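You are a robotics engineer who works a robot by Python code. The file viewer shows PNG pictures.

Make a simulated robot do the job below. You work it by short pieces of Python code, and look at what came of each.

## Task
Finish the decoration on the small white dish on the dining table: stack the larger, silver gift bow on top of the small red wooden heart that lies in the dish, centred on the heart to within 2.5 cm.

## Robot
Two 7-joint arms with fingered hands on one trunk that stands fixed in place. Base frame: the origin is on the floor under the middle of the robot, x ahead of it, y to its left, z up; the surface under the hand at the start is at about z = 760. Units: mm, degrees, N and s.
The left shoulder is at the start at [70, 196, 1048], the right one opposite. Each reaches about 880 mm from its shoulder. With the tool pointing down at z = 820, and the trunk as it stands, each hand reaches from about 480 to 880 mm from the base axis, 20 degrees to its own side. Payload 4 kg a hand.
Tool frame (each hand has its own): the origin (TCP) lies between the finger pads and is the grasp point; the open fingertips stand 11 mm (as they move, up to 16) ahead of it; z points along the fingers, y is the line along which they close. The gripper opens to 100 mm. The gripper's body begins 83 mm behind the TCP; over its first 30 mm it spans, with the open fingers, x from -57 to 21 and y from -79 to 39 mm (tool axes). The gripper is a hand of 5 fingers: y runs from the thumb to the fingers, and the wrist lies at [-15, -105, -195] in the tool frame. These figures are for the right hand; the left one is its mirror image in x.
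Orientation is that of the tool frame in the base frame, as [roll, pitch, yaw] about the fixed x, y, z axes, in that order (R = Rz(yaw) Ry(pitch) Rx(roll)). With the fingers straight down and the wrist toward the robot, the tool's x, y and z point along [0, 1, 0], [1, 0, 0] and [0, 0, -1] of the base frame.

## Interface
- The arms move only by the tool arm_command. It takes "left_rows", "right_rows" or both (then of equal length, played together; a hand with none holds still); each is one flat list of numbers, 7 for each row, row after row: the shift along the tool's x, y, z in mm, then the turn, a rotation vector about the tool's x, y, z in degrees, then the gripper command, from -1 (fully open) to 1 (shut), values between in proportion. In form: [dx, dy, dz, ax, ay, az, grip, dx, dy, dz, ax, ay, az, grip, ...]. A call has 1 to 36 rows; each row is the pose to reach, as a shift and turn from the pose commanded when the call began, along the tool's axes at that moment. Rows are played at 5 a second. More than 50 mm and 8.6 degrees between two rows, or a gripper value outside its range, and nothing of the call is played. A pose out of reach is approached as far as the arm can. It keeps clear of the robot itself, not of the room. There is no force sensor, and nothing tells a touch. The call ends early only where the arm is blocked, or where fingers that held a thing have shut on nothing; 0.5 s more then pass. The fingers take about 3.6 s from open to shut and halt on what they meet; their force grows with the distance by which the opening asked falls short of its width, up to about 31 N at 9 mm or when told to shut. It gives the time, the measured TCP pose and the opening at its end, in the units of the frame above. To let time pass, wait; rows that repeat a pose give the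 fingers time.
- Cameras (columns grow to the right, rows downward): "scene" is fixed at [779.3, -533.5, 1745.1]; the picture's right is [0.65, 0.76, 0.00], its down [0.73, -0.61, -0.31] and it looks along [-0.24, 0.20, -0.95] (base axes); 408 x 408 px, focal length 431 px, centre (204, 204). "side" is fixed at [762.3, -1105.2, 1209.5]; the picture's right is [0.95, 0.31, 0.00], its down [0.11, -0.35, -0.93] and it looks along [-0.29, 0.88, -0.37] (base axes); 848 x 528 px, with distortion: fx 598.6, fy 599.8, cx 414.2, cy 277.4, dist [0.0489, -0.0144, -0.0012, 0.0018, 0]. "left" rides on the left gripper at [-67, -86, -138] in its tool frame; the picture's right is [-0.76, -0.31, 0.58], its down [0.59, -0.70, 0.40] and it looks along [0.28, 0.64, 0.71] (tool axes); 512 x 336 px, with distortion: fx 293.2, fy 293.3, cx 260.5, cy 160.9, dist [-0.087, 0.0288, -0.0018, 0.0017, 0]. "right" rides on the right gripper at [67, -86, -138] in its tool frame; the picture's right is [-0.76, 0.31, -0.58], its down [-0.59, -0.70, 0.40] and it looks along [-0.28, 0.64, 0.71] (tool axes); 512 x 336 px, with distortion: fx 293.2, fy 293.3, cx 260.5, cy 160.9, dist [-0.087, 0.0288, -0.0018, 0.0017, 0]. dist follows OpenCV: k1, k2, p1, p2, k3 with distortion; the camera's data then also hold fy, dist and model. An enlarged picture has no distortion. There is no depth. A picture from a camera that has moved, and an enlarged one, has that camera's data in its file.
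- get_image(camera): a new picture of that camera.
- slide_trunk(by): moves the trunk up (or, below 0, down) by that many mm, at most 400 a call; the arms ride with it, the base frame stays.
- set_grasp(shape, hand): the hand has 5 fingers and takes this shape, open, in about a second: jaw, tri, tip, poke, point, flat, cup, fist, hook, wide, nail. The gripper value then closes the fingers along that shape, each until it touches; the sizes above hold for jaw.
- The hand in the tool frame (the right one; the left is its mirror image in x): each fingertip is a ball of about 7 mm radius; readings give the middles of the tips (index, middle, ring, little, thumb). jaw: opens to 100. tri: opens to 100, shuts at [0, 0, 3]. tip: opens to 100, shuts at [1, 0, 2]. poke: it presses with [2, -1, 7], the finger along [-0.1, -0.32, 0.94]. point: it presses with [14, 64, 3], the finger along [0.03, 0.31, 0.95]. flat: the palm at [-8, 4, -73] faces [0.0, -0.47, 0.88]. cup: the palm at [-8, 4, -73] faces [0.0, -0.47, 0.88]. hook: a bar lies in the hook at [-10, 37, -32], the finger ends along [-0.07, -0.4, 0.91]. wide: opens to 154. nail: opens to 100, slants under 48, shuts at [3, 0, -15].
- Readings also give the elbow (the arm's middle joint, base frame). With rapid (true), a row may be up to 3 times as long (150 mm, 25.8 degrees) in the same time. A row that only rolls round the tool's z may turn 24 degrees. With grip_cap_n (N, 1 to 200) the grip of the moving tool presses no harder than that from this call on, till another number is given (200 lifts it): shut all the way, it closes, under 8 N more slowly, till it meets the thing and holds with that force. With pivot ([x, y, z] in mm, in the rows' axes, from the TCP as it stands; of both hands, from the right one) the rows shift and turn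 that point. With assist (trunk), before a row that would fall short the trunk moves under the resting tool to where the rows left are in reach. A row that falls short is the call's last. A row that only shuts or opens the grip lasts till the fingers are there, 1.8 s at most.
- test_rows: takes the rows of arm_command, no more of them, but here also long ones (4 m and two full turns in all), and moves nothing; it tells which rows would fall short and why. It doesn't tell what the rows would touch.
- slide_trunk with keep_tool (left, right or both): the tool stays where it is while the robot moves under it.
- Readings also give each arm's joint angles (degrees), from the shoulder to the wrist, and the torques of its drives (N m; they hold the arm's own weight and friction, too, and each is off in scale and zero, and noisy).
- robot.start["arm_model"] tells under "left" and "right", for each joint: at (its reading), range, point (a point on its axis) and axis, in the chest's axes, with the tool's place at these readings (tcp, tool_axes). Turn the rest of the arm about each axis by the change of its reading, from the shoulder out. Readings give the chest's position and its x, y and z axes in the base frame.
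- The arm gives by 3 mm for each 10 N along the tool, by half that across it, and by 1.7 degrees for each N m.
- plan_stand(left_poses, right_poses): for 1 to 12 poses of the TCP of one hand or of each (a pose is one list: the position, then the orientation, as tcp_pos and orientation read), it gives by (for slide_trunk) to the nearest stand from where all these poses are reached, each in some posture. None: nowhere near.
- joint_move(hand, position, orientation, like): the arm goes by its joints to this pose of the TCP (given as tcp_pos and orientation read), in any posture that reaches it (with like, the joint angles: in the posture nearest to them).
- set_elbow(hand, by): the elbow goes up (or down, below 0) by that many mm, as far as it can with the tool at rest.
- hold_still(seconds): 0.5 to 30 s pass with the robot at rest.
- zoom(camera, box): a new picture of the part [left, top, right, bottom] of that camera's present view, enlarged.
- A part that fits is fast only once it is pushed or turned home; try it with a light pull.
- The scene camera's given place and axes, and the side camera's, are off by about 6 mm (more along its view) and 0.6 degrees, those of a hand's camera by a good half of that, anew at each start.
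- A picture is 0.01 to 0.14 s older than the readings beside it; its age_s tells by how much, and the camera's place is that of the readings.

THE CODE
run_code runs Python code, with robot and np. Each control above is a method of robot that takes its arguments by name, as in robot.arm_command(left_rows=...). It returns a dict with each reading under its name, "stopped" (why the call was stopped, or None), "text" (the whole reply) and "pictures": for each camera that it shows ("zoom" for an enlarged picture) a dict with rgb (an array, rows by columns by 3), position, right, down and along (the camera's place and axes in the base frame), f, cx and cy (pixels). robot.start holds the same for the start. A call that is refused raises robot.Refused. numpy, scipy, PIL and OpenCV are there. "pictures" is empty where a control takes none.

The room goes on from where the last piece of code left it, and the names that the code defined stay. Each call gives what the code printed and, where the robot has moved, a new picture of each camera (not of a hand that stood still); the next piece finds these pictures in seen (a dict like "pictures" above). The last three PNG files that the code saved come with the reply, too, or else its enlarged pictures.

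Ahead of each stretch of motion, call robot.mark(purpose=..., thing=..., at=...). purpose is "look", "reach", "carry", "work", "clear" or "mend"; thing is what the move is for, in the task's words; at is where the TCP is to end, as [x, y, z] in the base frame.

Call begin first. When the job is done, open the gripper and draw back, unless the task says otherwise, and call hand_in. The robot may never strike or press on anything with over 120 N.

Request:
begin()

```text
The code runs in /workdir/runs/start0.
time_s: 0.0
left_tcp_pos: [586.1, -59.8, 1154.7]
left_orientation: [-180.0, 0.1, 90.1]
left_width: 99.7
left_shape: jaw
left_fingertips: [[-6.1, 55.5, -0.1], [11.4, 56.2, 4.4], [27.9, 58.3, -0.2], [42.6, 53.6, -20.7], [0.3, -57.1, 3.4]]
left_joint angles: [112.3, 1.8, -51.3, 74.0, 52.6, -115.2, 55.0]
left_joint torques: [20.01, 1.58, 5.65, 0.05, -0.43, 0.09, 0.07]
left_elbow: [402.1, 181.7, 1141.5]
right_tcp_pos: [378.9, -522.7, 1015.8]
right_orientation: [180.0, 0.0, 90.0]
right_width: 99.9
right_shape: jaw
right_fingertips: [[5.6, 55.7, 0.4], [-11.0, 57.1, 4.2], [-28.3, 57.5, -0.4], [-42.0, 52.2, -20.2], [-0.3, -57.6, 3.2]]
right_joint angles: [27.7, 146.7, -43.8, 109.8, -15.6, 34.3, 140.5]
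right_joint torques: [2.92, 10.98, 5.65, -5.89, 0.35, -0.58, 0.05]
right_elbow: [6.6, -402.0, 1317.8]
trunk travel left (down, up): [-248.0, 498.0]
chest position: [50.9, -0.2, 1052.0]
chest axes: [[0.986, 0.0, -0.1669], [0.0, 1.0, 0.0002], [0.1669, -0.0002, 0.986]]
at 0 s; pictures: scene, right, left, side
```

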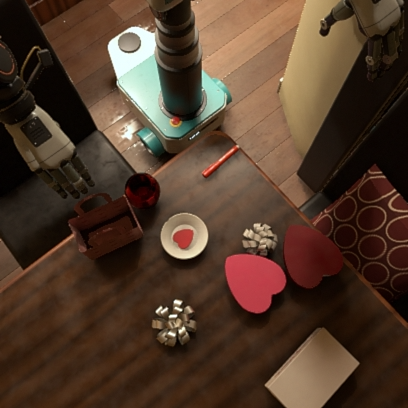

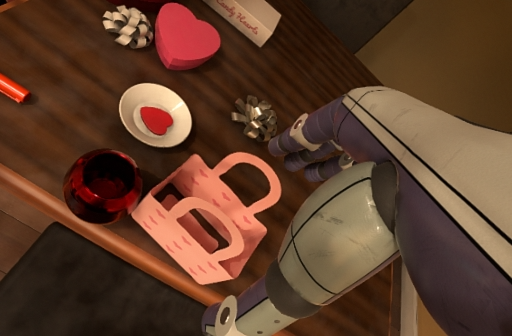

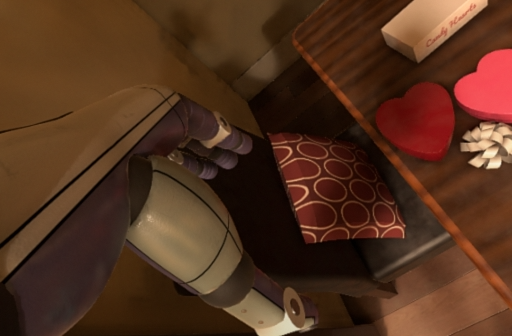

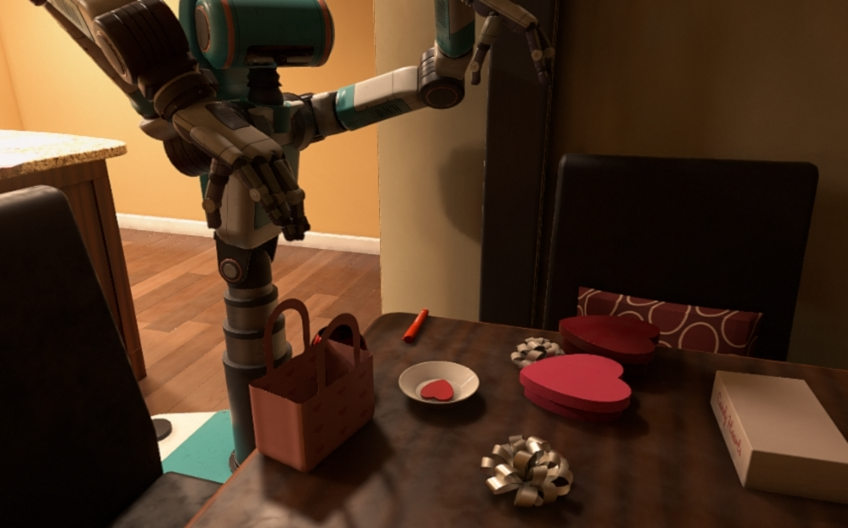

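```python
from PIL import Image
print(robot.start.keys())
print(robot.start['arm_model'])
for k,v in robot.start['pictures'].items():
    print(k,{a:b for a,b in v.items() if a!='rgb'})
Z={}
Z['sc_bow']=robot.zoom(camera='scene',box=[140,290,208,358])
Z['sc_bow2']=robot.zoom(camera='scene',box=[226,205,294,273])
Z['sc_dish']=robot.zoom(camera='scene',box=[150,203,218,271])
for k,v in Z.items():
    p=v['pictures']['zoom'];print(k,p['rgb'].shape,{a:b for a,b in p.items() if a!='rgb'})
```

```text
dict_keys(['stopped', 'text', 'time_s', 'left_tcp_pos', 'left_orientation', 'left_width', 'left_shape', 'left_fingertips', 'left_joint angles', 'left_joint torques', 'left_elbow', 'right_tcp_pos', 'right_orientation', 'right_width', 'right_shape', 'right_fingertips', 'right_joint angles', 'right_joint torques', 'right_elbow', 'trunk travel left (down, up)', 'chest position', 'chest axes', 'pictures', 'arm_model'])
{'left': {'at': [112.26, 1.78, -51.32, 74.03, 52.6, -115.17, 55.01], 'range': [[-66.0, 170.0], [-23.0, 147.0], [-147.0, 147.0], [2.0, 144.0], [-164.0, 164.0], [-115.0, 115.0], [-172.0, 172.0]], 'point': [[19.5, 125.4, 0.2], [19.5, 196.4, 0.2], [114.8, 199.6, 39.2], [330.4, 183.3, 148.1], [364.2, 115.6, 222.2], [374.5, -44.2, 366.3], [414.5, -44.1, 328.5]], 'axis': [[0.0, -1.0, 0.0002], [-0.3791, 0.0002, 0.9253], [-0.9249, -0.0311, -0.3789], [0.3139, -0.6248, -0.7149], [-0.0482, 0.7415, -0.6692], [-0.5626, -0.5738, -0.5952], [-0.7265, -0.0005, 0.6872]], 'slides': [False, False, False, False, False, False, False], 'tcp': [510.8, -59.1, 191.6], 'tool_axes': [[-0.0007, 1.0, 0.0], [0.986, 0.0007, 0.1666], [0.1666, 0.0001, -0.986]]}, 'right': {'at': [27.72, 146.68, -43.84, 109.77, -15.57, 34.32, 140.54], 'range': [[-66.0, 170.0], [-23.0, 147.0], [-147.0, 147.0], [2.0, 144.0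], [-164.0, 164.0], [-115.0, 115.0], [-172.0, 172.0]], 'point': [[19.5, -125.0, 0.3], [19.5, -196.0, 0.3], [-20.5, -252.6, 76.4], [-89.2, -402.1, 254.1], [-0.8, -460.2, 249.8], [192.9, -537.5, 195.7], [232.9, -537.6, 157.9]], 'axis': [[0.0, -1.0, 0.0002], [-0.8851, 0.0, -0.4655], [-0.389, -0.5492, 0.7396], [0.4286, 0.6028, 0.673], [0.899, -0.3589, -0.251], [0.4371, 0.772, 0.4615], [0.7266, -0.0007, -0.687]], 'slides': [False, False, False, False, False, False, False], 'tcp': [329.1, -522.7, 21.1], 'tool_axes': [[0.0006, 1.0, -0.0003], [0.986, -0.0006, 0.1669], [0.1669, -0.0004, -0.986]]}}
scene {'position': array([ 779.3, -533.5, 1745.1]), 'right': array([0.6453, 0.764 , 0.    ]), 'down': array([ 0.7266, -0.6137, -0.309 ]), 'along': array([-0.236 ,  0.1994, -0.9511]), 'f': 431.2, 'cx': 204.0, 'cy': 204.0, 'age_s': 0.037}
right {'position': array([ 293.2, -456.9, 1153.1]), 'right': array([ 0.3073, -0.7567,  0.577 ]), 'down': array([-0.7031, -0.5891, -0.398 ]), 'along': array([ 0.6411, -0.2835, -0.7132]), 'f': 293.2, 'cx': 260.5, 'cy': 160.9, 'fy': 293.3, 'dist': array([-0.087 ,  0.0288, -0.0018,  0.0017,  0.    ]), 'model': 'radial', 'age_s': 0.036}
left {'position': array([ 499.7, -125.3, 1290.8]), 'right': array([-0.3073, -0.7574, -0.5761]), 'down': array([-0.7043,  0.5881, -0.3976]), 'along': array([ 0.6399,  0.2836, -0.7142]), 'f': 293.2, 'cx': 260.5, 'cy': 160.9, 'fy': 293.3, 'dist': array([-0.087 ,  0.0288, -0.0018,  0.0017,  0.    ]), 'model': 'radial', 'age_s': 0.046}
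side {'position': array([  762.3, -1105.2,  1209.5]), 'right': array([0.9513, 0.3083, 0.    ]), 'down': array([ 0.1132, -0.3494, -0.9301]), 'along': array([-0.2868,  0.8848, -0.3673]), 'f': 598.6, 'cx': 414.2, 'cy': 277.4, 'fy': 599.8, 'dist': array([ 0.0489, -0.0144, -0.0012,  0.0018,  0.    ]), 'model': 'radial', 'age_s': 0.041}
sc_bow (408, 408, 3) {'position': array([ 779.3, -533.5, 1745.1]), 'right': array([0.6453, 0.764 , 0.    ]), 'down': array([ 0.7266, -0.6137, -0.309 ]), 'along': array([-0.236 ,  0.1994, -0.9511]), 'f': 2587.4, 'cx': 384.0, 'cy': -516.0, 'age_s': 0.037}
sc_bow2 (408, 408, 3) {'position': array([ 779.3, -533.5, 1745.1]), 'right': array([0.6453, 0.764 , 0.    ]), 'down': array([ 0.7266, -0.6137, -0.309 ]), 'along': array([-0.236 ,  0.1994, -0.9511]), 'f': 2587.4, 'cx': -132.0, 'cy': -6.0, 'age_s': 0.037}
sc_dish (408, 408, 3) {'position': array([ 779.3, -533.5, 1745.1]), 'right': array([0.6453, 0.764 , 0.    ]), 'down': array([ 0.7266, -0.6137, -0.309 ]), 'along': array([-0.236 ,  0.1994, -0.9511]), 'f': 2587.4, 'cx': 324.0, 'cy': 6.0, 'age_s': 0.037}
at 0 s; pictures: 002_zoom.png, 003_zoom.png, 004_zoom.png
```

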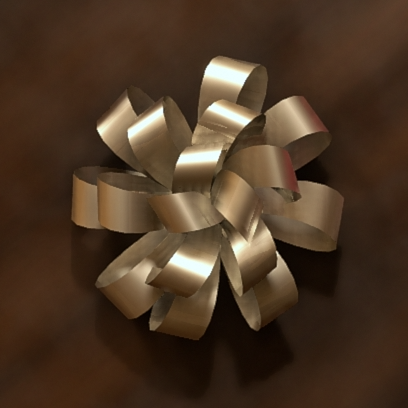

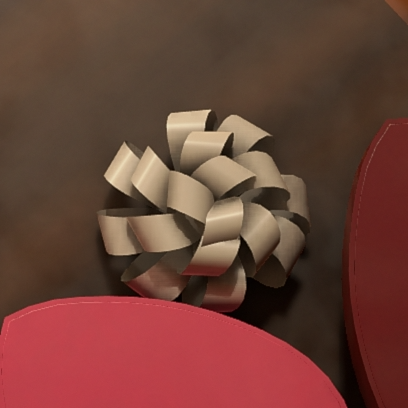

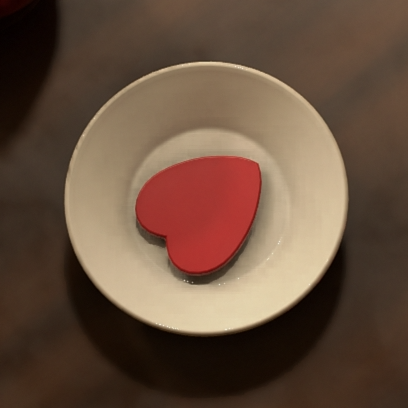

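```python
Z['sd_bow']=robot.zoom(camera='side',box=[457,425,599,515])
Z['sd_dish']=robot.zoom(camera='side',box=[370,340,512,430])
Z['r_bow']=robot.zoom(camera='right',box=[212,88,298,148])
for k,v in Z.items():
    p=v['pictures']['zoom'];print(k,p['rgb'].shape,{a:b for a,b in p.items() if a!='rgb'})
```

```text
sc_bow (408, 408, 3) {'position': array([ 779.3, -533.5, 1745.1]), 'right': array([0.6453, 0.764 , 0.    ]), 'down': array([ 0.7266, -0.6137, -0.309 ]), 'along': array([-0.236 ,  0.1994, -0.9511]), 'f': 2587.4, 'cx': 384.0, 'cy': -516.0, 'age_s': 0.037}
sc_bow2 (408, 408, 3) {'position': array([ 779.3, -533.5, 1745.1]), 'right': array([0.6453, 0.764 , 0.    ]), 'down': array([ 0.7266, -0.6137, -0.309 ]), 'along': array([-0.236 ,  0.1994, -0.9511]), 'f': 2587.4, 'cx': -132.0, 'cy': -6.0, 'age_s': 0.037}
sc_dish (408, 408, 3) {'position': array([ 779.3, -533.5, 1745.1]), 'right': array([0.6453, 0.764 , 0.    ]), 'down': array([ 0.7266, -0.6137, -0.309 ]), 'along': array([-0.236 ,  0.1994, -0.9511]), 'f': 2587.4, 'cx': 324.0, 'cy': 6.0, 'age_s': 0.037}
sd_bow (527, 848, 3) {'position': array([  762.3, -1105.2,  1209.5]), 'right': array([0.9513, 0.3083, 0.    ]), 'down': array([ 0.1132, -0.3494, -0.9301]), 'along': array([-0.2868,  0.8848, -0.3673]), 'f': 3530.8, 'cx': -241.4, 'cy': -863.1, 'age_s': 0.041}
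sd_dish (527, 848, 3) {'position': array([  762.3, -1105.2,  1209.5]), 'right': array([0.9513, 0.3083, 0.    ]), 'down': array([ 0.1132, -0.3494, -0.9301]), 'along': array([-0.2868,  0.8848, -0.3673]), 'f': 3517.6, 'cx': 267.0, 'cy': -366.5, 'age_s': 0.041}
r_bow (333, 512, 3) {'position': array([ 293.2, -456.9, 1153.1]), 'right': array([ 0.3073, -0.7567,  0.577 ]), 'down': array([-0.7031, -0.5891, -0.398 ]), 'along': array([ 0.6411, -0.2835, -0.7132]), 'f': 1613.6, 'cx': 286.8, 'cy': 403.5, 'age_s': 0.036}
at 0 s; pictures: 005_zoom.png, 006_zoom.png, 007_zoom.png
```

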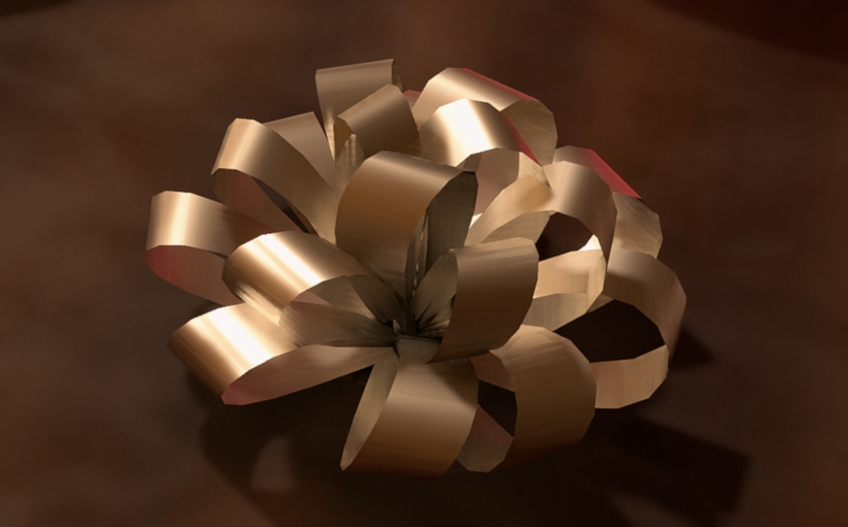

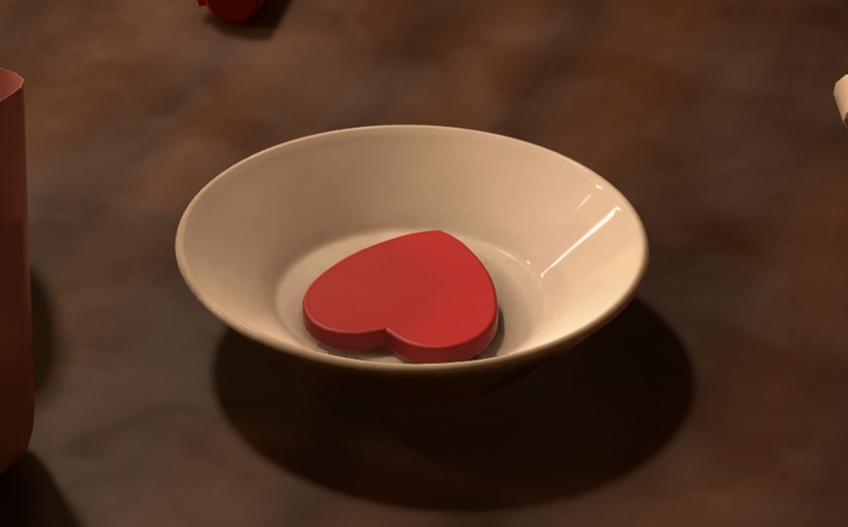

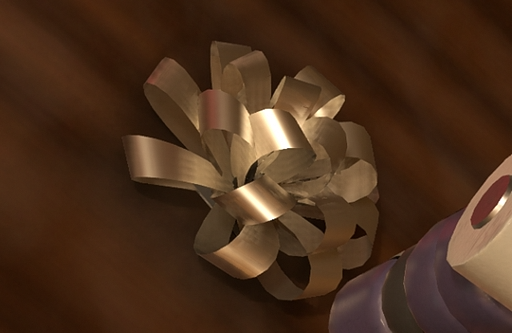

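```python
Z['r_dish']=robot.zoom(camera='right',box=[103,78,209,152])
Z['sd_bag']=robot.zoom(camera='side',box=[190,280,510,480])
Z['sd_hand']=robot.zoom(camera='side',box=[100,60,420,260])
for k in ['r_dish','sd_bag']:
    p=Z[k]['pictures']['zoom'];print(k,p['rgb'].shape,{a:b for a,b in p.items() if a!='rgb'})
```

```text
r_dish (333, 512, 3) {'position': array([ 293.2, -456.9, 1153.1]), 'right': array([ 0.3073, -0.7567,  0.577 ]), 'down': array([-0.7031, -0.5891, -0.398 ]), 'along': array([ 0.6411, -0.2835, -0.7132]), 'f': 1278.2, 'cx': 723.3, 'cy': 371.7, 'age_s': 0.036}
sd_bag (527, 848, 3) {'position': array([  762.3, -1105.2,  1209.5]), 'right': array([0.9513, 0.3083, 0.    ]), 'down': array([ 0.1132, -0.3494, -0.9301]), 'along': array([-0.2868,  0.8848, -0.3673]), 'f': 1586.2, 'cx': 593.0, 'cy': -7.0, 'age_s': 0.041}
at 0 s; pictures: 008_zoom.png, 009_zoom.png, 010_zoom.png
```

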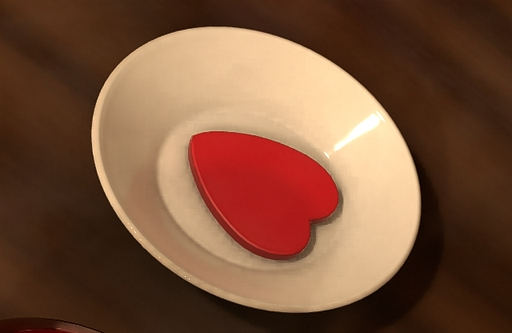

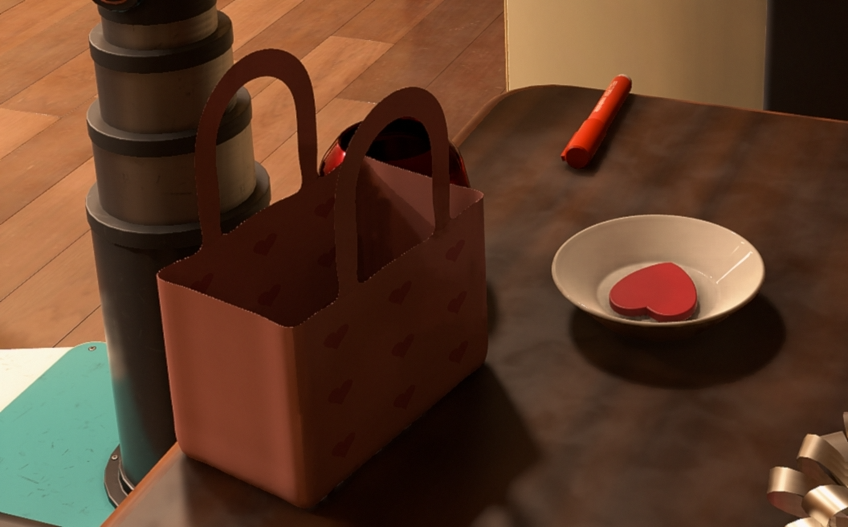

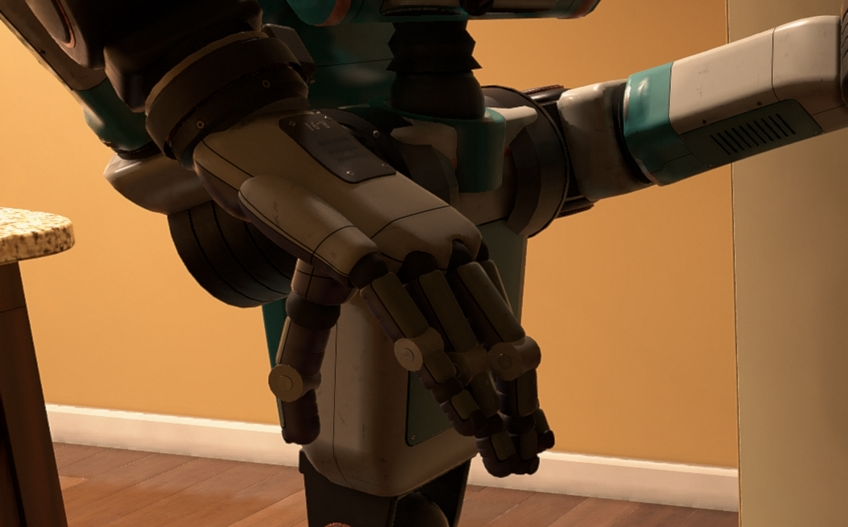

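```python
import cv2
from scipy.spatial.transform import Rotation as Rot
from scipy.optimize import least_squares
P={k:v['pictures']['zoom'] for k,v in Z.items()}
S=robot.start['pictures']
def ray(p,u,v):
    f=p['f'];fy=p.get('fy',f)
    if 'dist' in p and p['dist'] is not None:
        K=np.array([[f,0,p['cx']],[0,fy,p['cy']],[0,0,1.]])
        x,y=cv2.undistortPoints(np.array([[[u,v]]],float),K,np.array(p['dist'],float))[0,0]
    else: x,y=(u-p['cx'])/f,(v-p['cy'])/fy
    d=np.array(p['along'])+x*np.array(p['right'])+y*np.array(p['down'])
    return np.array(p['position'],float),d/np.linalg.norm(d)
def proj(p,X):
    X=np.atleast_2d(X)-p['position']
    c=np.stack([X@p['right'],X@p['down'],X@p['along']],1)
    x=c[:,0]/c[:,2];y=c[:,1]/c[:,2]
    if 'dist' in p and p['dist'] is not None:
        k1,k2,p1,p2,k3=p['dist'];r2=x*x+y*y;g=1+k1*r2+k2*r2**2+k3*r2**3
        x,y=x*g+2*p1*x*y+p2*(r2+2*x*x),y*g+p1*(r2+2*y*y)+2*p2*x*y
    return np.stack([p['cx']+p['f']*x,p['cy']+p.get('fy',p['f'])*y],1)
def tri(obs):
    A=np.zeros((3,3));b=np.zeros(3);rs=[]
    for p,u,v in obs:
        o,d=ray(p,u,v);M=np.eye(3)-np.outer(d,d);A+=M;b+=M@o;rs.append((o,M))
    X=np.linalg.solve(A,b)
    return X.round(1),[round(float(np.linalg.norm(M@(X-o))),1) for o,M in rs]
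def onz(p,u,v,z):
    o,d=ray(p,u,v);return (o+d*(z-o[2])/d[2]).round(1)
print('tip',tri([(P['sc_dish'],258,163),(P['sd_dish'],441,231),(P['r_dish'],194,135)]))
print('notch',tri([(P['sc_dish'],166,235),(P['sd_dish'],387,328),(P['r_dish'],310,222)]))
print('dish centre',tri([(P['sc_dish'],206,198),(P['sd_dish'],412,245),(P['r_dish'],256,169)]))
print('bow centre',tri([(P['sc_bow'],208,204),(P['sd_bow'],415,270),(P['r_bow'],262,180)]))
for k in ['sc_bow']:
    for uv in [(72,200),(343,220),(235,58),(175,338),(110,105),(280,320),(315,110),(110,305)]:
        print(uv,onz(P[k],*uv,775))
print('bow2',[onz(P['sc_bow2'],*uv,775) for uv in [(98,230),(310,205),(190,110),(220,310)]])
for k in ['sc_bow','sd_bow','r_bow']:
    im=Image.fromarray(P[k]['rgb']);s=1200/im.size[0]
    a=np.array(im.resize((1200,int(im.size[1]*s)),Image.LANCZOS)).astype(float)
    Image.fromarray((255*(a/255)**0.65).astype(np.uint8)).save(k+'.png')
```

```text
tip (array([ 573.6, -393.4,  767.5]), [5.5, 3.3, 3.3])
notch (array([ 572.9, -439.7,  768.3]), [6.0, 3.5, 4.0])
dish centre (array([ 572.4, -417.2,  776.1]), [4.0, 2.9, 2.0])
bow centre (array([ 710.1, -560.3,  773.8]), [6.1, 4.1, 4.6])
(72, 200) [ 673.8 -592.   775. ]
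(343, 220) [ 742.4 -521.6  775. ]
(235, 58) [ 672.8 -515.2  775. ]
(175, 338) [ 734.8 -593.3  775. ]
(110, 105) [ 656.3 -560.8  775. ]
(280, 320) [ 754.2 -560.8  775. ]
(315, 110) [ 706.1 -504.6  775. ]
(110, 305) [ 711.1 -604.   775. ]
bow2 [array([ 668. , -324.1,  775. ]), array([ 713.2, -255.4,  775. ]), array([ 655.5, -265.1,  775. ]), array([ 721. , -309.4,  775. ])]
at 0 s; pictures: sc_bow.png, sd_bow.png, r_bow.png
```

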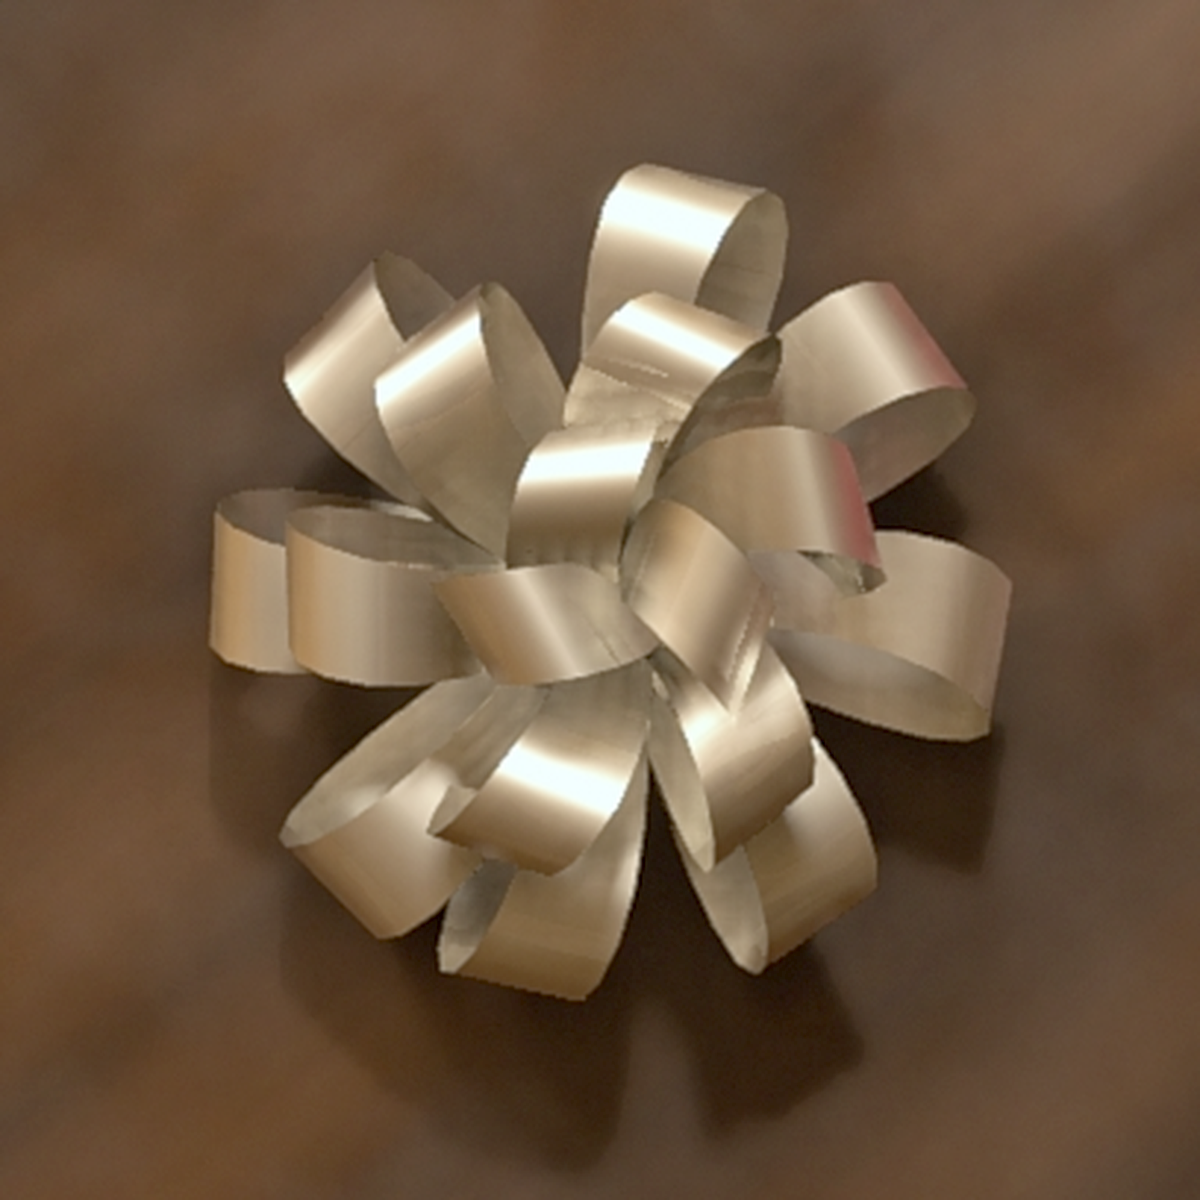

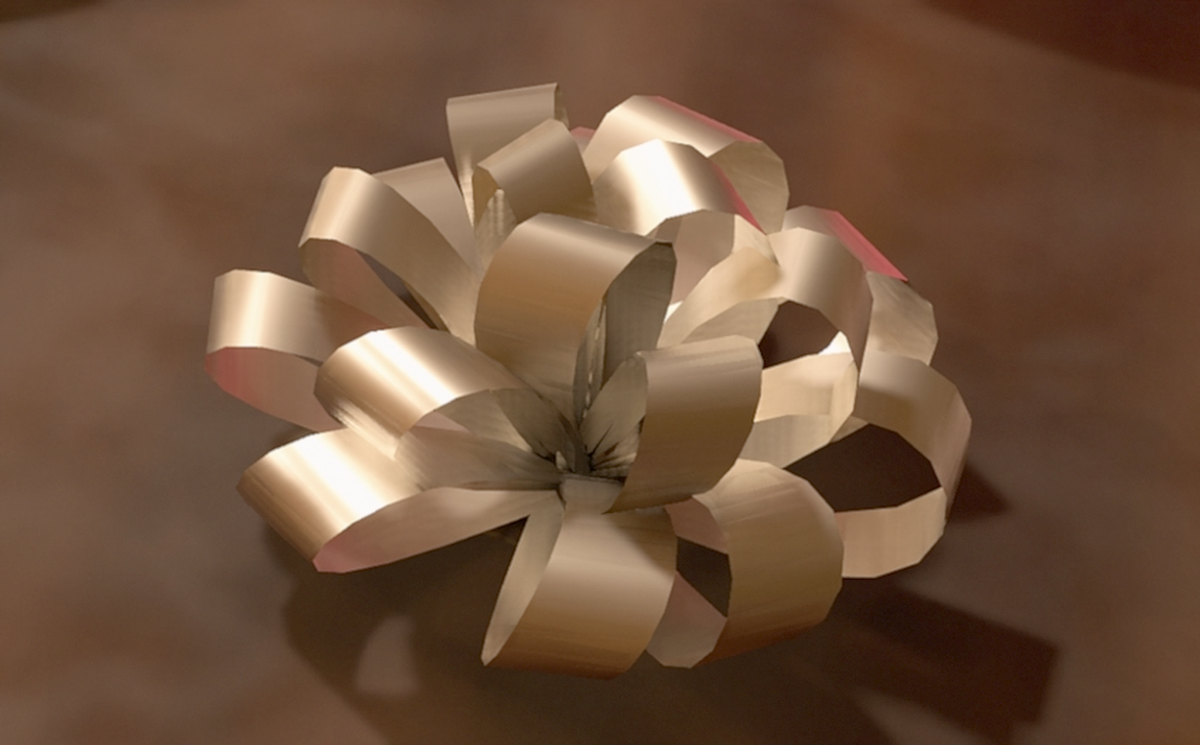

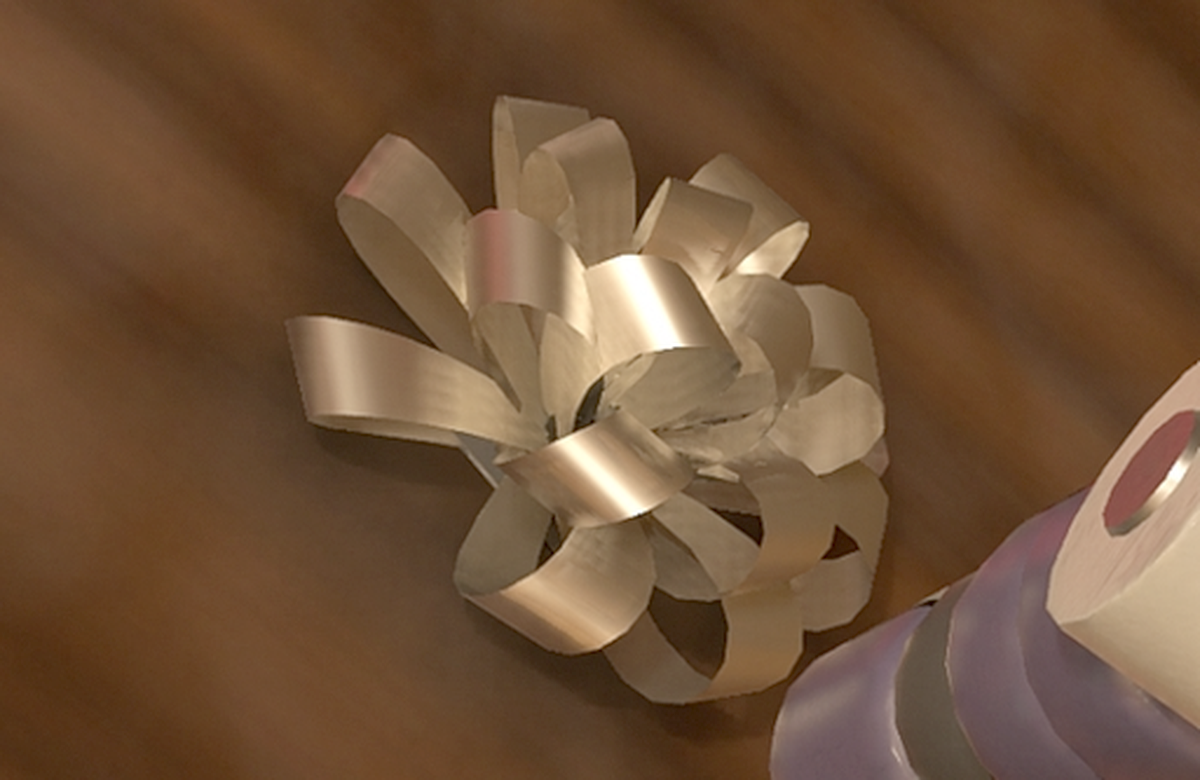

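```python
def zz(name,cam,box,W=1100,g=0.65,save=True):
    p=robot.zoom(camera=cam,box=box)['pictures']['zoom']
    im=Image.fromarray(p['rgb']);s=W/im.size[0]
    a=np.array(im.resize((W,int(round(im.size[1]*s))),Image.LANCZOS)).astype(float)
    q=dict(p);q['rgb']=(255*(a/255)**g).astype(np.uint8);q['f']=p['f']*s;q['cx']=p['cx']*s;q['cy']=p['cy']*s
    P[name]=q
    if save: Image.fromarray(q['rgb']).save(name+'.png')
    return q
zz('scA','scene',[190,130,400,408]);zz('sdA','side',[380,280,848,528],1400);zz('rA','right',[0,0,300,200],1200)
```

```text
at 0 s; pictures: scA.png, sdA.png, rA.png
```

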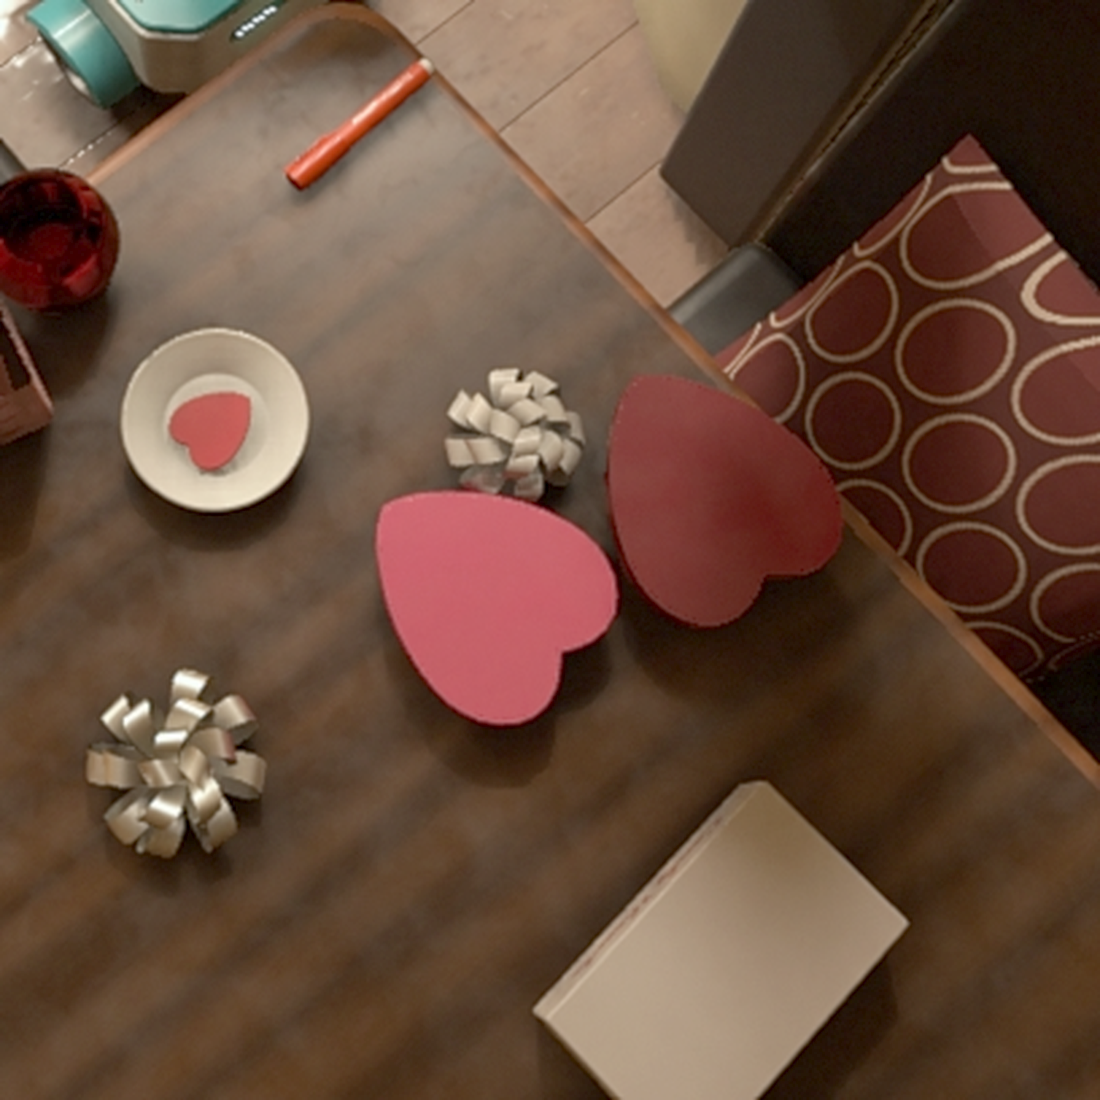

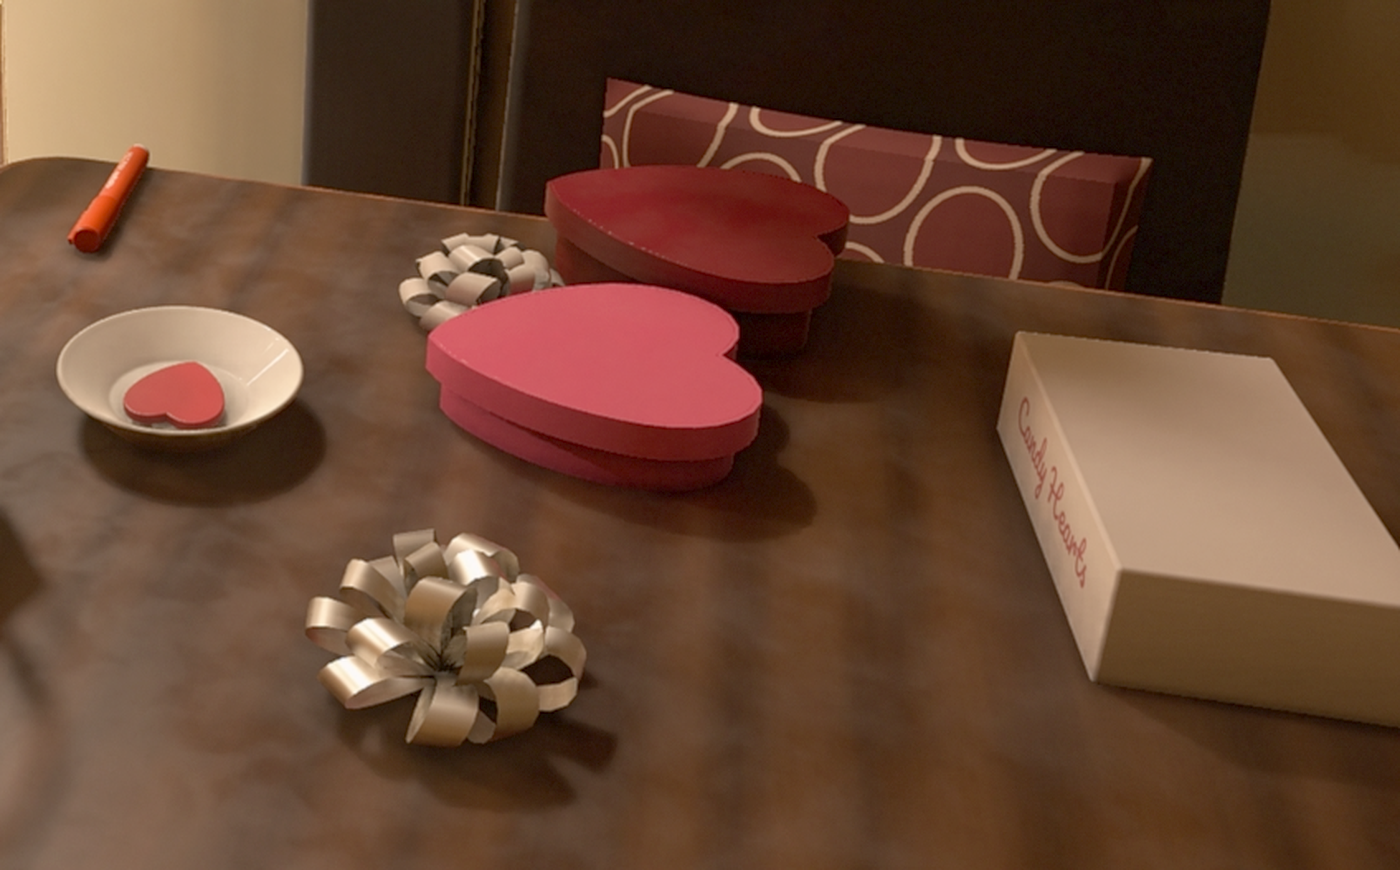

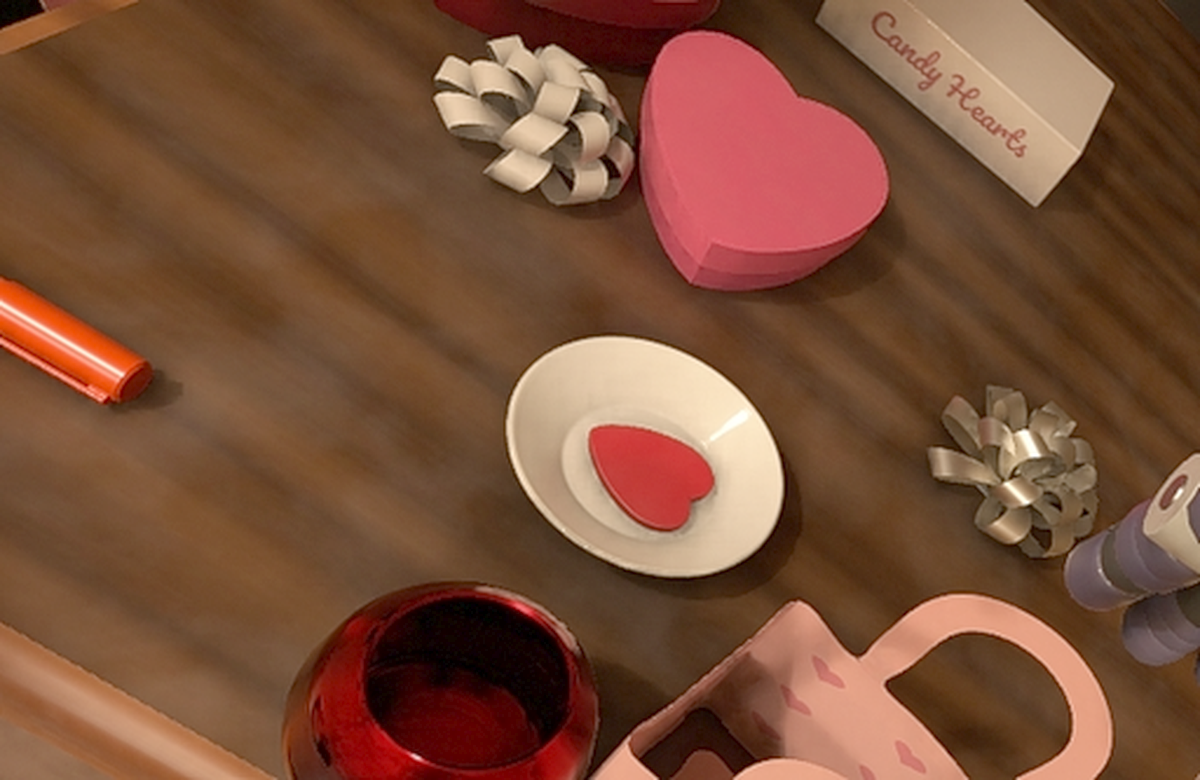

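```python
def Rof(o): return Rot.from_euler('xyz',o,degrees=True).as_matrix()
def tips(r,h='right'): return np.array(r[h+'_tcp_pos'])+np.array(r[h+'_fingertips'])@Rof(r[h+'_orientation']).T
def over(name,pts,rad=7,out=None,col=(0,255,0)):
    p=P[name];a=p['rgb'].copy()
    for X in np.atleast_2d(pts):
        u,v=proj(p,X)[0];d=(X-p['position'])@p['along']
        cv2.circle(a,(int(round(u)),int(round(v))),max(2,int(round(rad*p['f']/d))),col,1,cv2.LINE_AA)
    Image.fromarray(a).save((out or name)+'.png')
zz('sdH','side',[185,160,327,250],1100,0.5,False);over('sdH',tips(robot.start))
zz('scH','scene',[25,135,105,215],900,0.5,False);over('scH',tips(robot.start))
zz('lA','left',[350,0,512,180],900)
```

```text
at 0 s; pictures: sdH.png, scH.png, lA.png
```

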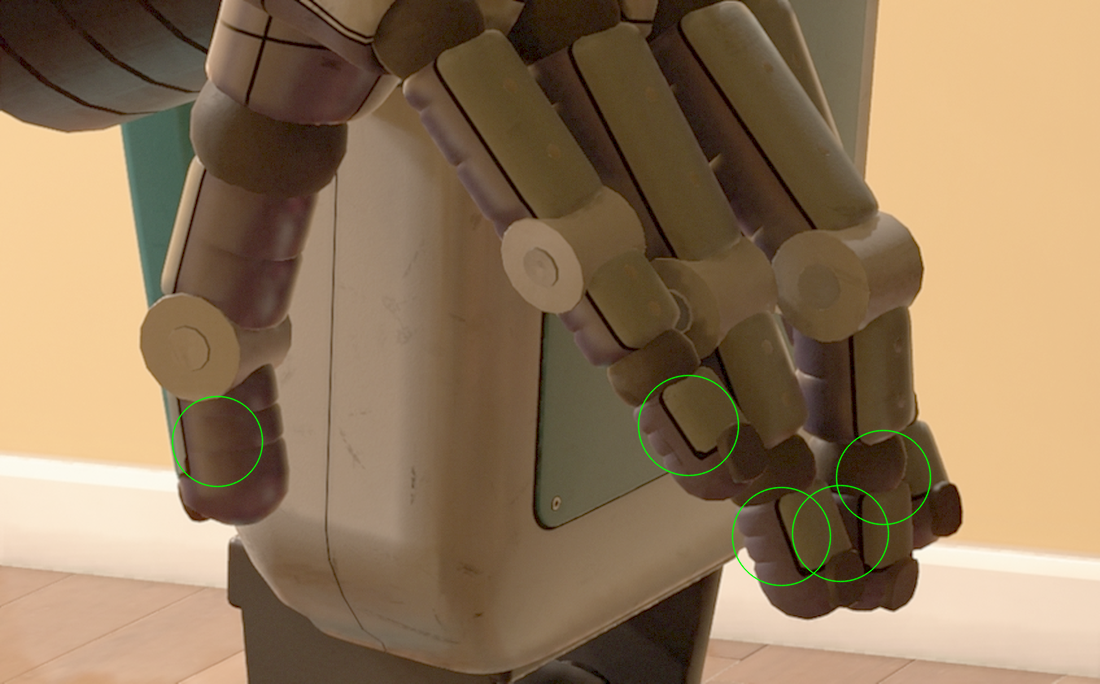

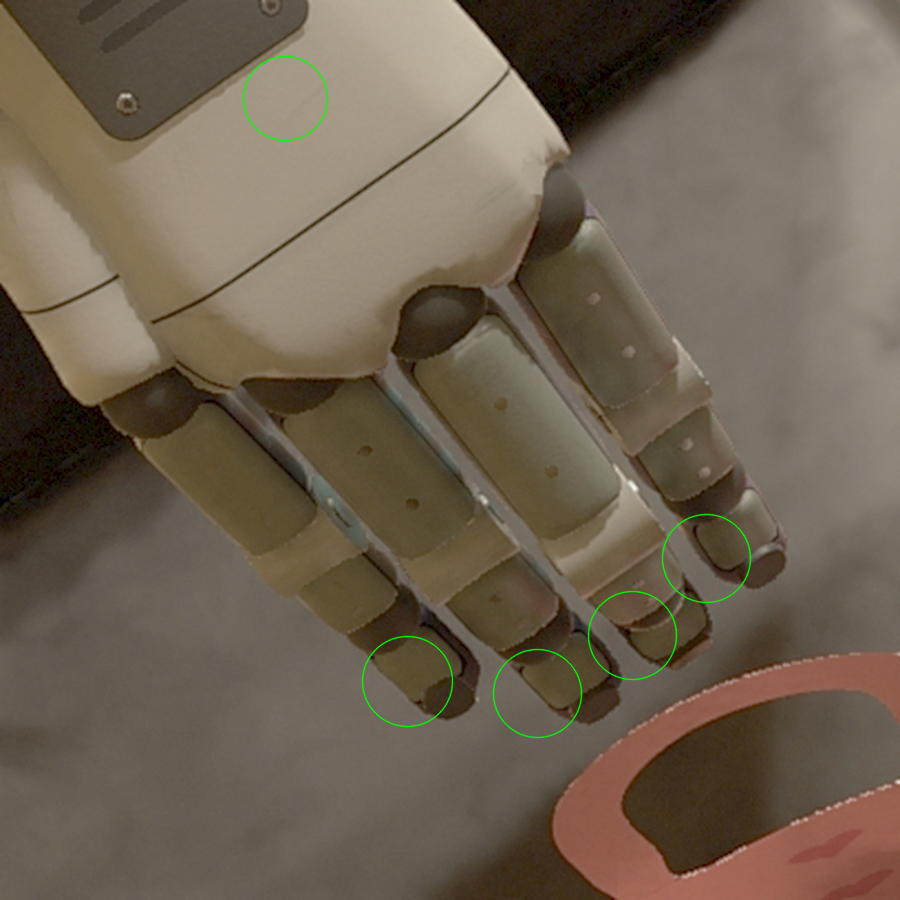

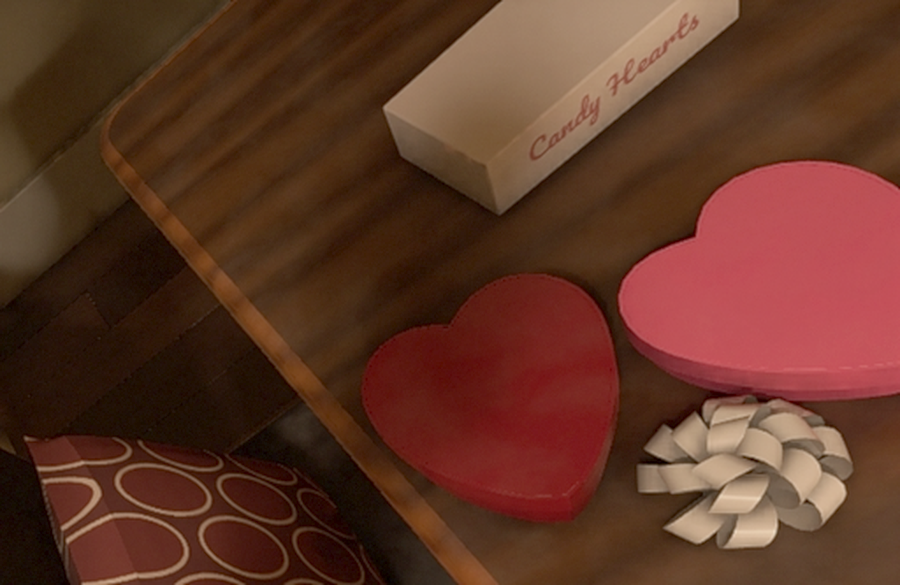

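```python
camof=lambda n:{'sc':'scene','sd':'side'}.get(n[:2],'right' if n[0]=='r' else 'left')
OBS={
'tip':[('sc_dish',258,163),('sd_dish',441,231),('r_dish',194,135)],
'notch':[('sc_dish',166,235),('sd_dish',387,328),('r_dish',310,222)],
'ptip':[('scA',383,503),('sdA',428,337),('rA',711,241)],
'pnotch':[('scA',562,653),('sdA',724,355),('rA',798,97),('lA',695,237)],
'dtip':[('scA',634,378),('sdA',547,183),('lA',571,497)],
'dnotch':[('scA',765,577),('sdA',817,237),('lA',450,324)],
'c1':[('scA',765,782),('sdA',1020,332),('lA',487,165)],
'c2':[('scA',909,922),('sdA',1272,358),('lA',383,108)],
'c3':[('scA',545,1019),('sdA',1120,570),('rA',1081,152)],
'b3':[('scA',533,1012),('sdA',1094,681),('rA',1036,207),('lA',738,17)],
'b1':[('scA',742,784),('sdA',997,427),('rA',816,20),('lA',499,214)],
'pen':[('scA',294,182),('sdA',86,240),('rA',137,382)],
'cush':[('scA',969,134),('sdA',608,78),('lA',24,437)],
}
T0=tips(robot.start)
KNOWN=[(T0[4],'sdH',237,474),(T0[3],'sdH',710,452),(T0[2],'sdH',803,568),(T0[1],'sdH',865,562),
(T0[3],'scH',435,670),(T0[2],'scH',573,676),(T0[1],'scH',668,620),(T0[0],'scH',742,540)]
cams=['scene','side','right','left']
def corr(p,c):
    q=dict(p);B=np.stack([p['right'],p['down'],p['along']],1)
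    B2=B@Rot.from_rotvec(np.radians(c[3:])).as_matrix()
    q['position']=p['position']+B@c[:3];q['right'],q['down'],q['along']=B2.T
    return q
def BA():
    names=list(OBS);X0=np.array([tri([(P[n],u,v) for n,u,v in OBS[k]])[0] for k in names])
    def res(x):
        C={c:x[6*i:6*i+6] for i,c in enumerate(cams)};X=dict(zip(names,x[24:].reshape(-1,3)));r=[]
        for k in names:
            for n,u,v in OBS[k]:
                q=corr(P[n],C[camof(n)]);d=np.linalg.norm(X[k]-q['position'])
                r+=list((proj(q,X[k])[0]-[u,v])*d/q['f']/0.8)
        for Xk,n,u,v in KNOWN:
            q=corr(P[n],C[camof(n)]);d=np.linalg.norm(Xk-q['position'])
            r+=list((proj(q,Xk)[0]-[u,v])*d/q['f']/2.0)
        for c in cams:
            s=1 if c in('scene','side') else .55
            r+=list(C[c]/(s*np.array([3.5,3.5,6,.4,.4,.4])))
        r+=[(X['c1'][2]-X['c2'][2])/.7,(X['c1'][2]-X['c3'][2])/.7,(X['b1'][2]-X['b3'][2])/.7]
        return np.array(r)
    s=least_squares(res,np.r_[np.zeros(24),X0.ravel()])
    C={c:s.x[6*i:6*i+6] for i,c in enumerate(cams)}
    print('rms',np.sqrt(np.mean(s.fun**2)),'max',abs(s.fun).max())
    for c in cams: print(c,C[c].round(2))
    X=dict(zip(names,s.x[24:].reshape(-1,3)))
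    for k in names: print(k,X[k].round(1))
    return C,X
C,XB=BA()
Q=lambda n:corr(P[n],C[camof(n)])
# dish rim fit
rim={'sc_dish':[(65,200),(348,195),(205,62),(208,335),(106,101),(306,100)],'sd_dish':[(176,248),(648,255),(410,125),(420,371)],'r_dish':[(92,135),(421,200),(215,27),(295,312)]}
def rr(x):
    r=[]
    for n,l in rim.items():
        for u,v in l:
            o,d=ray(Q(n),u,v);X=o+d*(x[2]-o[2])/d[2];r.append(np.hypot(*(X[:2]-x[:2]))-x[3])
    return r
s=least_squares(rr,[572,-417,778,55]);print('rim',s.x.round(1),np.round(s.fun,1));DISH=s.x
for n in ['sc_dish','sd_dish','r_dish']:
    a=P[n]['rgb'].astype(int);m=((a[...,0]>110)&(a[...,0]>2.2*a[...,1])).astype(np.uint8)
    cs,_=cv2.findContours(m,cv2.RETR_EXTERNAL,cv2.CHAIN_APPROX_NONE);c=max(cs,key=cv2.contourArea)[:,0]
    W=np.array([onz(Q(n),u+.5,v+.5,XB['tip'][2])[:2] for u,v in c],np.float32);M=cv2.moments(W)
    print(n,M['m10']/M['m00'],M['m01']/M['m00'],W.min(0),W.max(0))
```

```text
rms 10.385168130752755 max 47.63319746605067
scene [ 0.8   7.7  67.85  1.19 -1.69 -0.35]
side [-29.57  69.41  93.54  10.11   1.49  -3.61]
right [ 16.34 -24.42  15.76   1.08   0.61   1.83]
left [57.48  4.21 31.88  2.78  3.32 -6.79]
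tip [ 563.8 -409.1  858.1]
notch [ 563.9 -447.4  853.5]
ptip [ 649.8 -397.2  879.1]
pnotch [ 755.  -379.8  882.5]
dtip [ 676.4 -268.2  903.7]
dnotch [ 784.3 -285.3  898.7]
c1 [ 853.2 -349.5  893.1]
c2 [ 934.6 -342.3  895. ]
c3 [ 865.3 -493.2  888. ]
b3 [ 866.8 -493.6  854.4]
b1 [ 851.3 -352.2  858.1]
pen [ 488.3 -321.8  866.4]
cush [ 713.4 -108.2  967. ]
rim [ 563.9 -431.4  865.7   48.6] [-1.8 -3.4 -2.5 -3.2 -1.  -3.2 -1.4 -2.7 14.4 17.  -1.4 -6.2 -0.7 -4. ]
sc_dish 563.7713210484786 -434.8455226426872 [ 545.2 -453.3] [ 582.3 -411.3]
sd_dish 566.9096984159823 -441.11068513622905 [ 549.5 -466.9] [ 585.9 -408.1]
r_dish 561.6055401301784 -431.2434082709939 [ 541.3 -449.7] [ 580.9 -408.3]
at 0 s; pictures: none, as the robot has not moved
```

```python
for k in OBS: print(k,tri([(P[n],u,v) for n,u,v in OBS[k]]))
for Xk,n,u,v in KNOWN: print(n,proj(P[n],Xk)[0].round(),u,v)
for n in ['scA','sdA','rA','lA']: print(n,P[n]['rgb'].shape,{a:b for a,b in P[n].items() if a!='rgb'})
```

```text
tip (array([ 573.6, -393.4,  767.5]), [5.5, 3.3, 3.3])
notch (array([ 572.9, -439.7,  768.3]), [6.0, 3.5, 4.0])
ptip (array([ 676.4, -378.9,  792.3]), [6.3, 4.5, 3.4])
pnotch (array([ 801.9, -358.3,  793.7]), [5.5, 4.3, 2.3, 0.4])
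dtip (array([ 713.5, -220.8,  799.6]), [3.7, 3.0, 1.4])
dnotch (array([ 843.4, -243.7,  800.2]), [4.3, 3.3, 1.4])
c1 (array([ 920.8, -323.5,  805.9]), [5.6, 5.0, 1.3])
c2 (array([1018.6, -315.8,  806.7]), [6.0, 4.8, 1.7])
c3 (array([ 931.5, -492.5,  809.5]), [7.2, 5.9, 3.5])
b3 (array([ 932.3, -492.5,  760.4]), [6.9, 5.3, 3.1, 0.7])
b1 (array([ 920.6, -323.8,  759.8]), [6.2, 4.6, 2.5, 0.9])
pen (array([ 484.1, -282.7,  760.5]), [4.3, 2.2, 2.7])
cush (array([769.4, -39.8, 887.1]), [40.9, 97.4, 99.2])
sdH [217. 441.] 237 474
sdH [688. 425.] 710 452
sdH [781. 536.] 803 568
sdH [840. 533.] 865 562
scH [407. 681.] 435 670
scH [537. 693.] 573 676
scH [632. 635.] 668 620
scH [706. 558.] 742 540
scA (1100, 1100, 3) {'position': array([ 779.3, -533.5, 1745.1]), 'right': array([0.6453, 0.764 , 0.    ]), 'down': array([ 0.7266, -0.6137, -0.309 ]), 'along': array([-0.236 ,  0.1994, -0.9511]), 'f': 1706.3480392156864, 'cx': 292.79411764705884, 'cy': 292.79411764705884, 'age_s': 0.037}
sdA (870, 1400, 3) {'position': array([  762.3, -1105.2,  1209.5]), 'right': array([0.9513, 0.3083, 0.    ]), 'down': array([ 0.1132, -0.3494, -0.9301]), 'along': array([-0.2868,  0.8848, -0.3673]), 'f': 1831.3915094339623, 'cx': 104.50471698113206, 'cy': 50.68396226415094, 'age_s': 0.041}
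rA (780, 1200, 3) {'position': array([ 293.2, -456.9, 1153.1]), 'right': array([ 0.3073, -0.7567,  0.577 ]), 'down': array([-0.7031, -0.5891, -0.398 ]), 'along': array([ 0.6411, -0.2835, -0.7132]), 'f': 1072.03125, 'cx': 1036.640625, 'cy': 626.015625, 'age_s': 0.036}
lA (585, 900, 3) {'position': array([ 499.7, -125.3, 1290.8]), 'right': array([-0.3073, -0.7574, -0.5761]), 'down': array([-0.7043,  0.5881, -0.3976]), 'along': array([ 0.6399,  0.2836, -0.7142]), 'f': 900.5273437499999, 'cx': 3.33984375, 'cy': 521.89453125, 'age_s': 0.046}
at 0 s; pictures: none, as the robot has not moved
```

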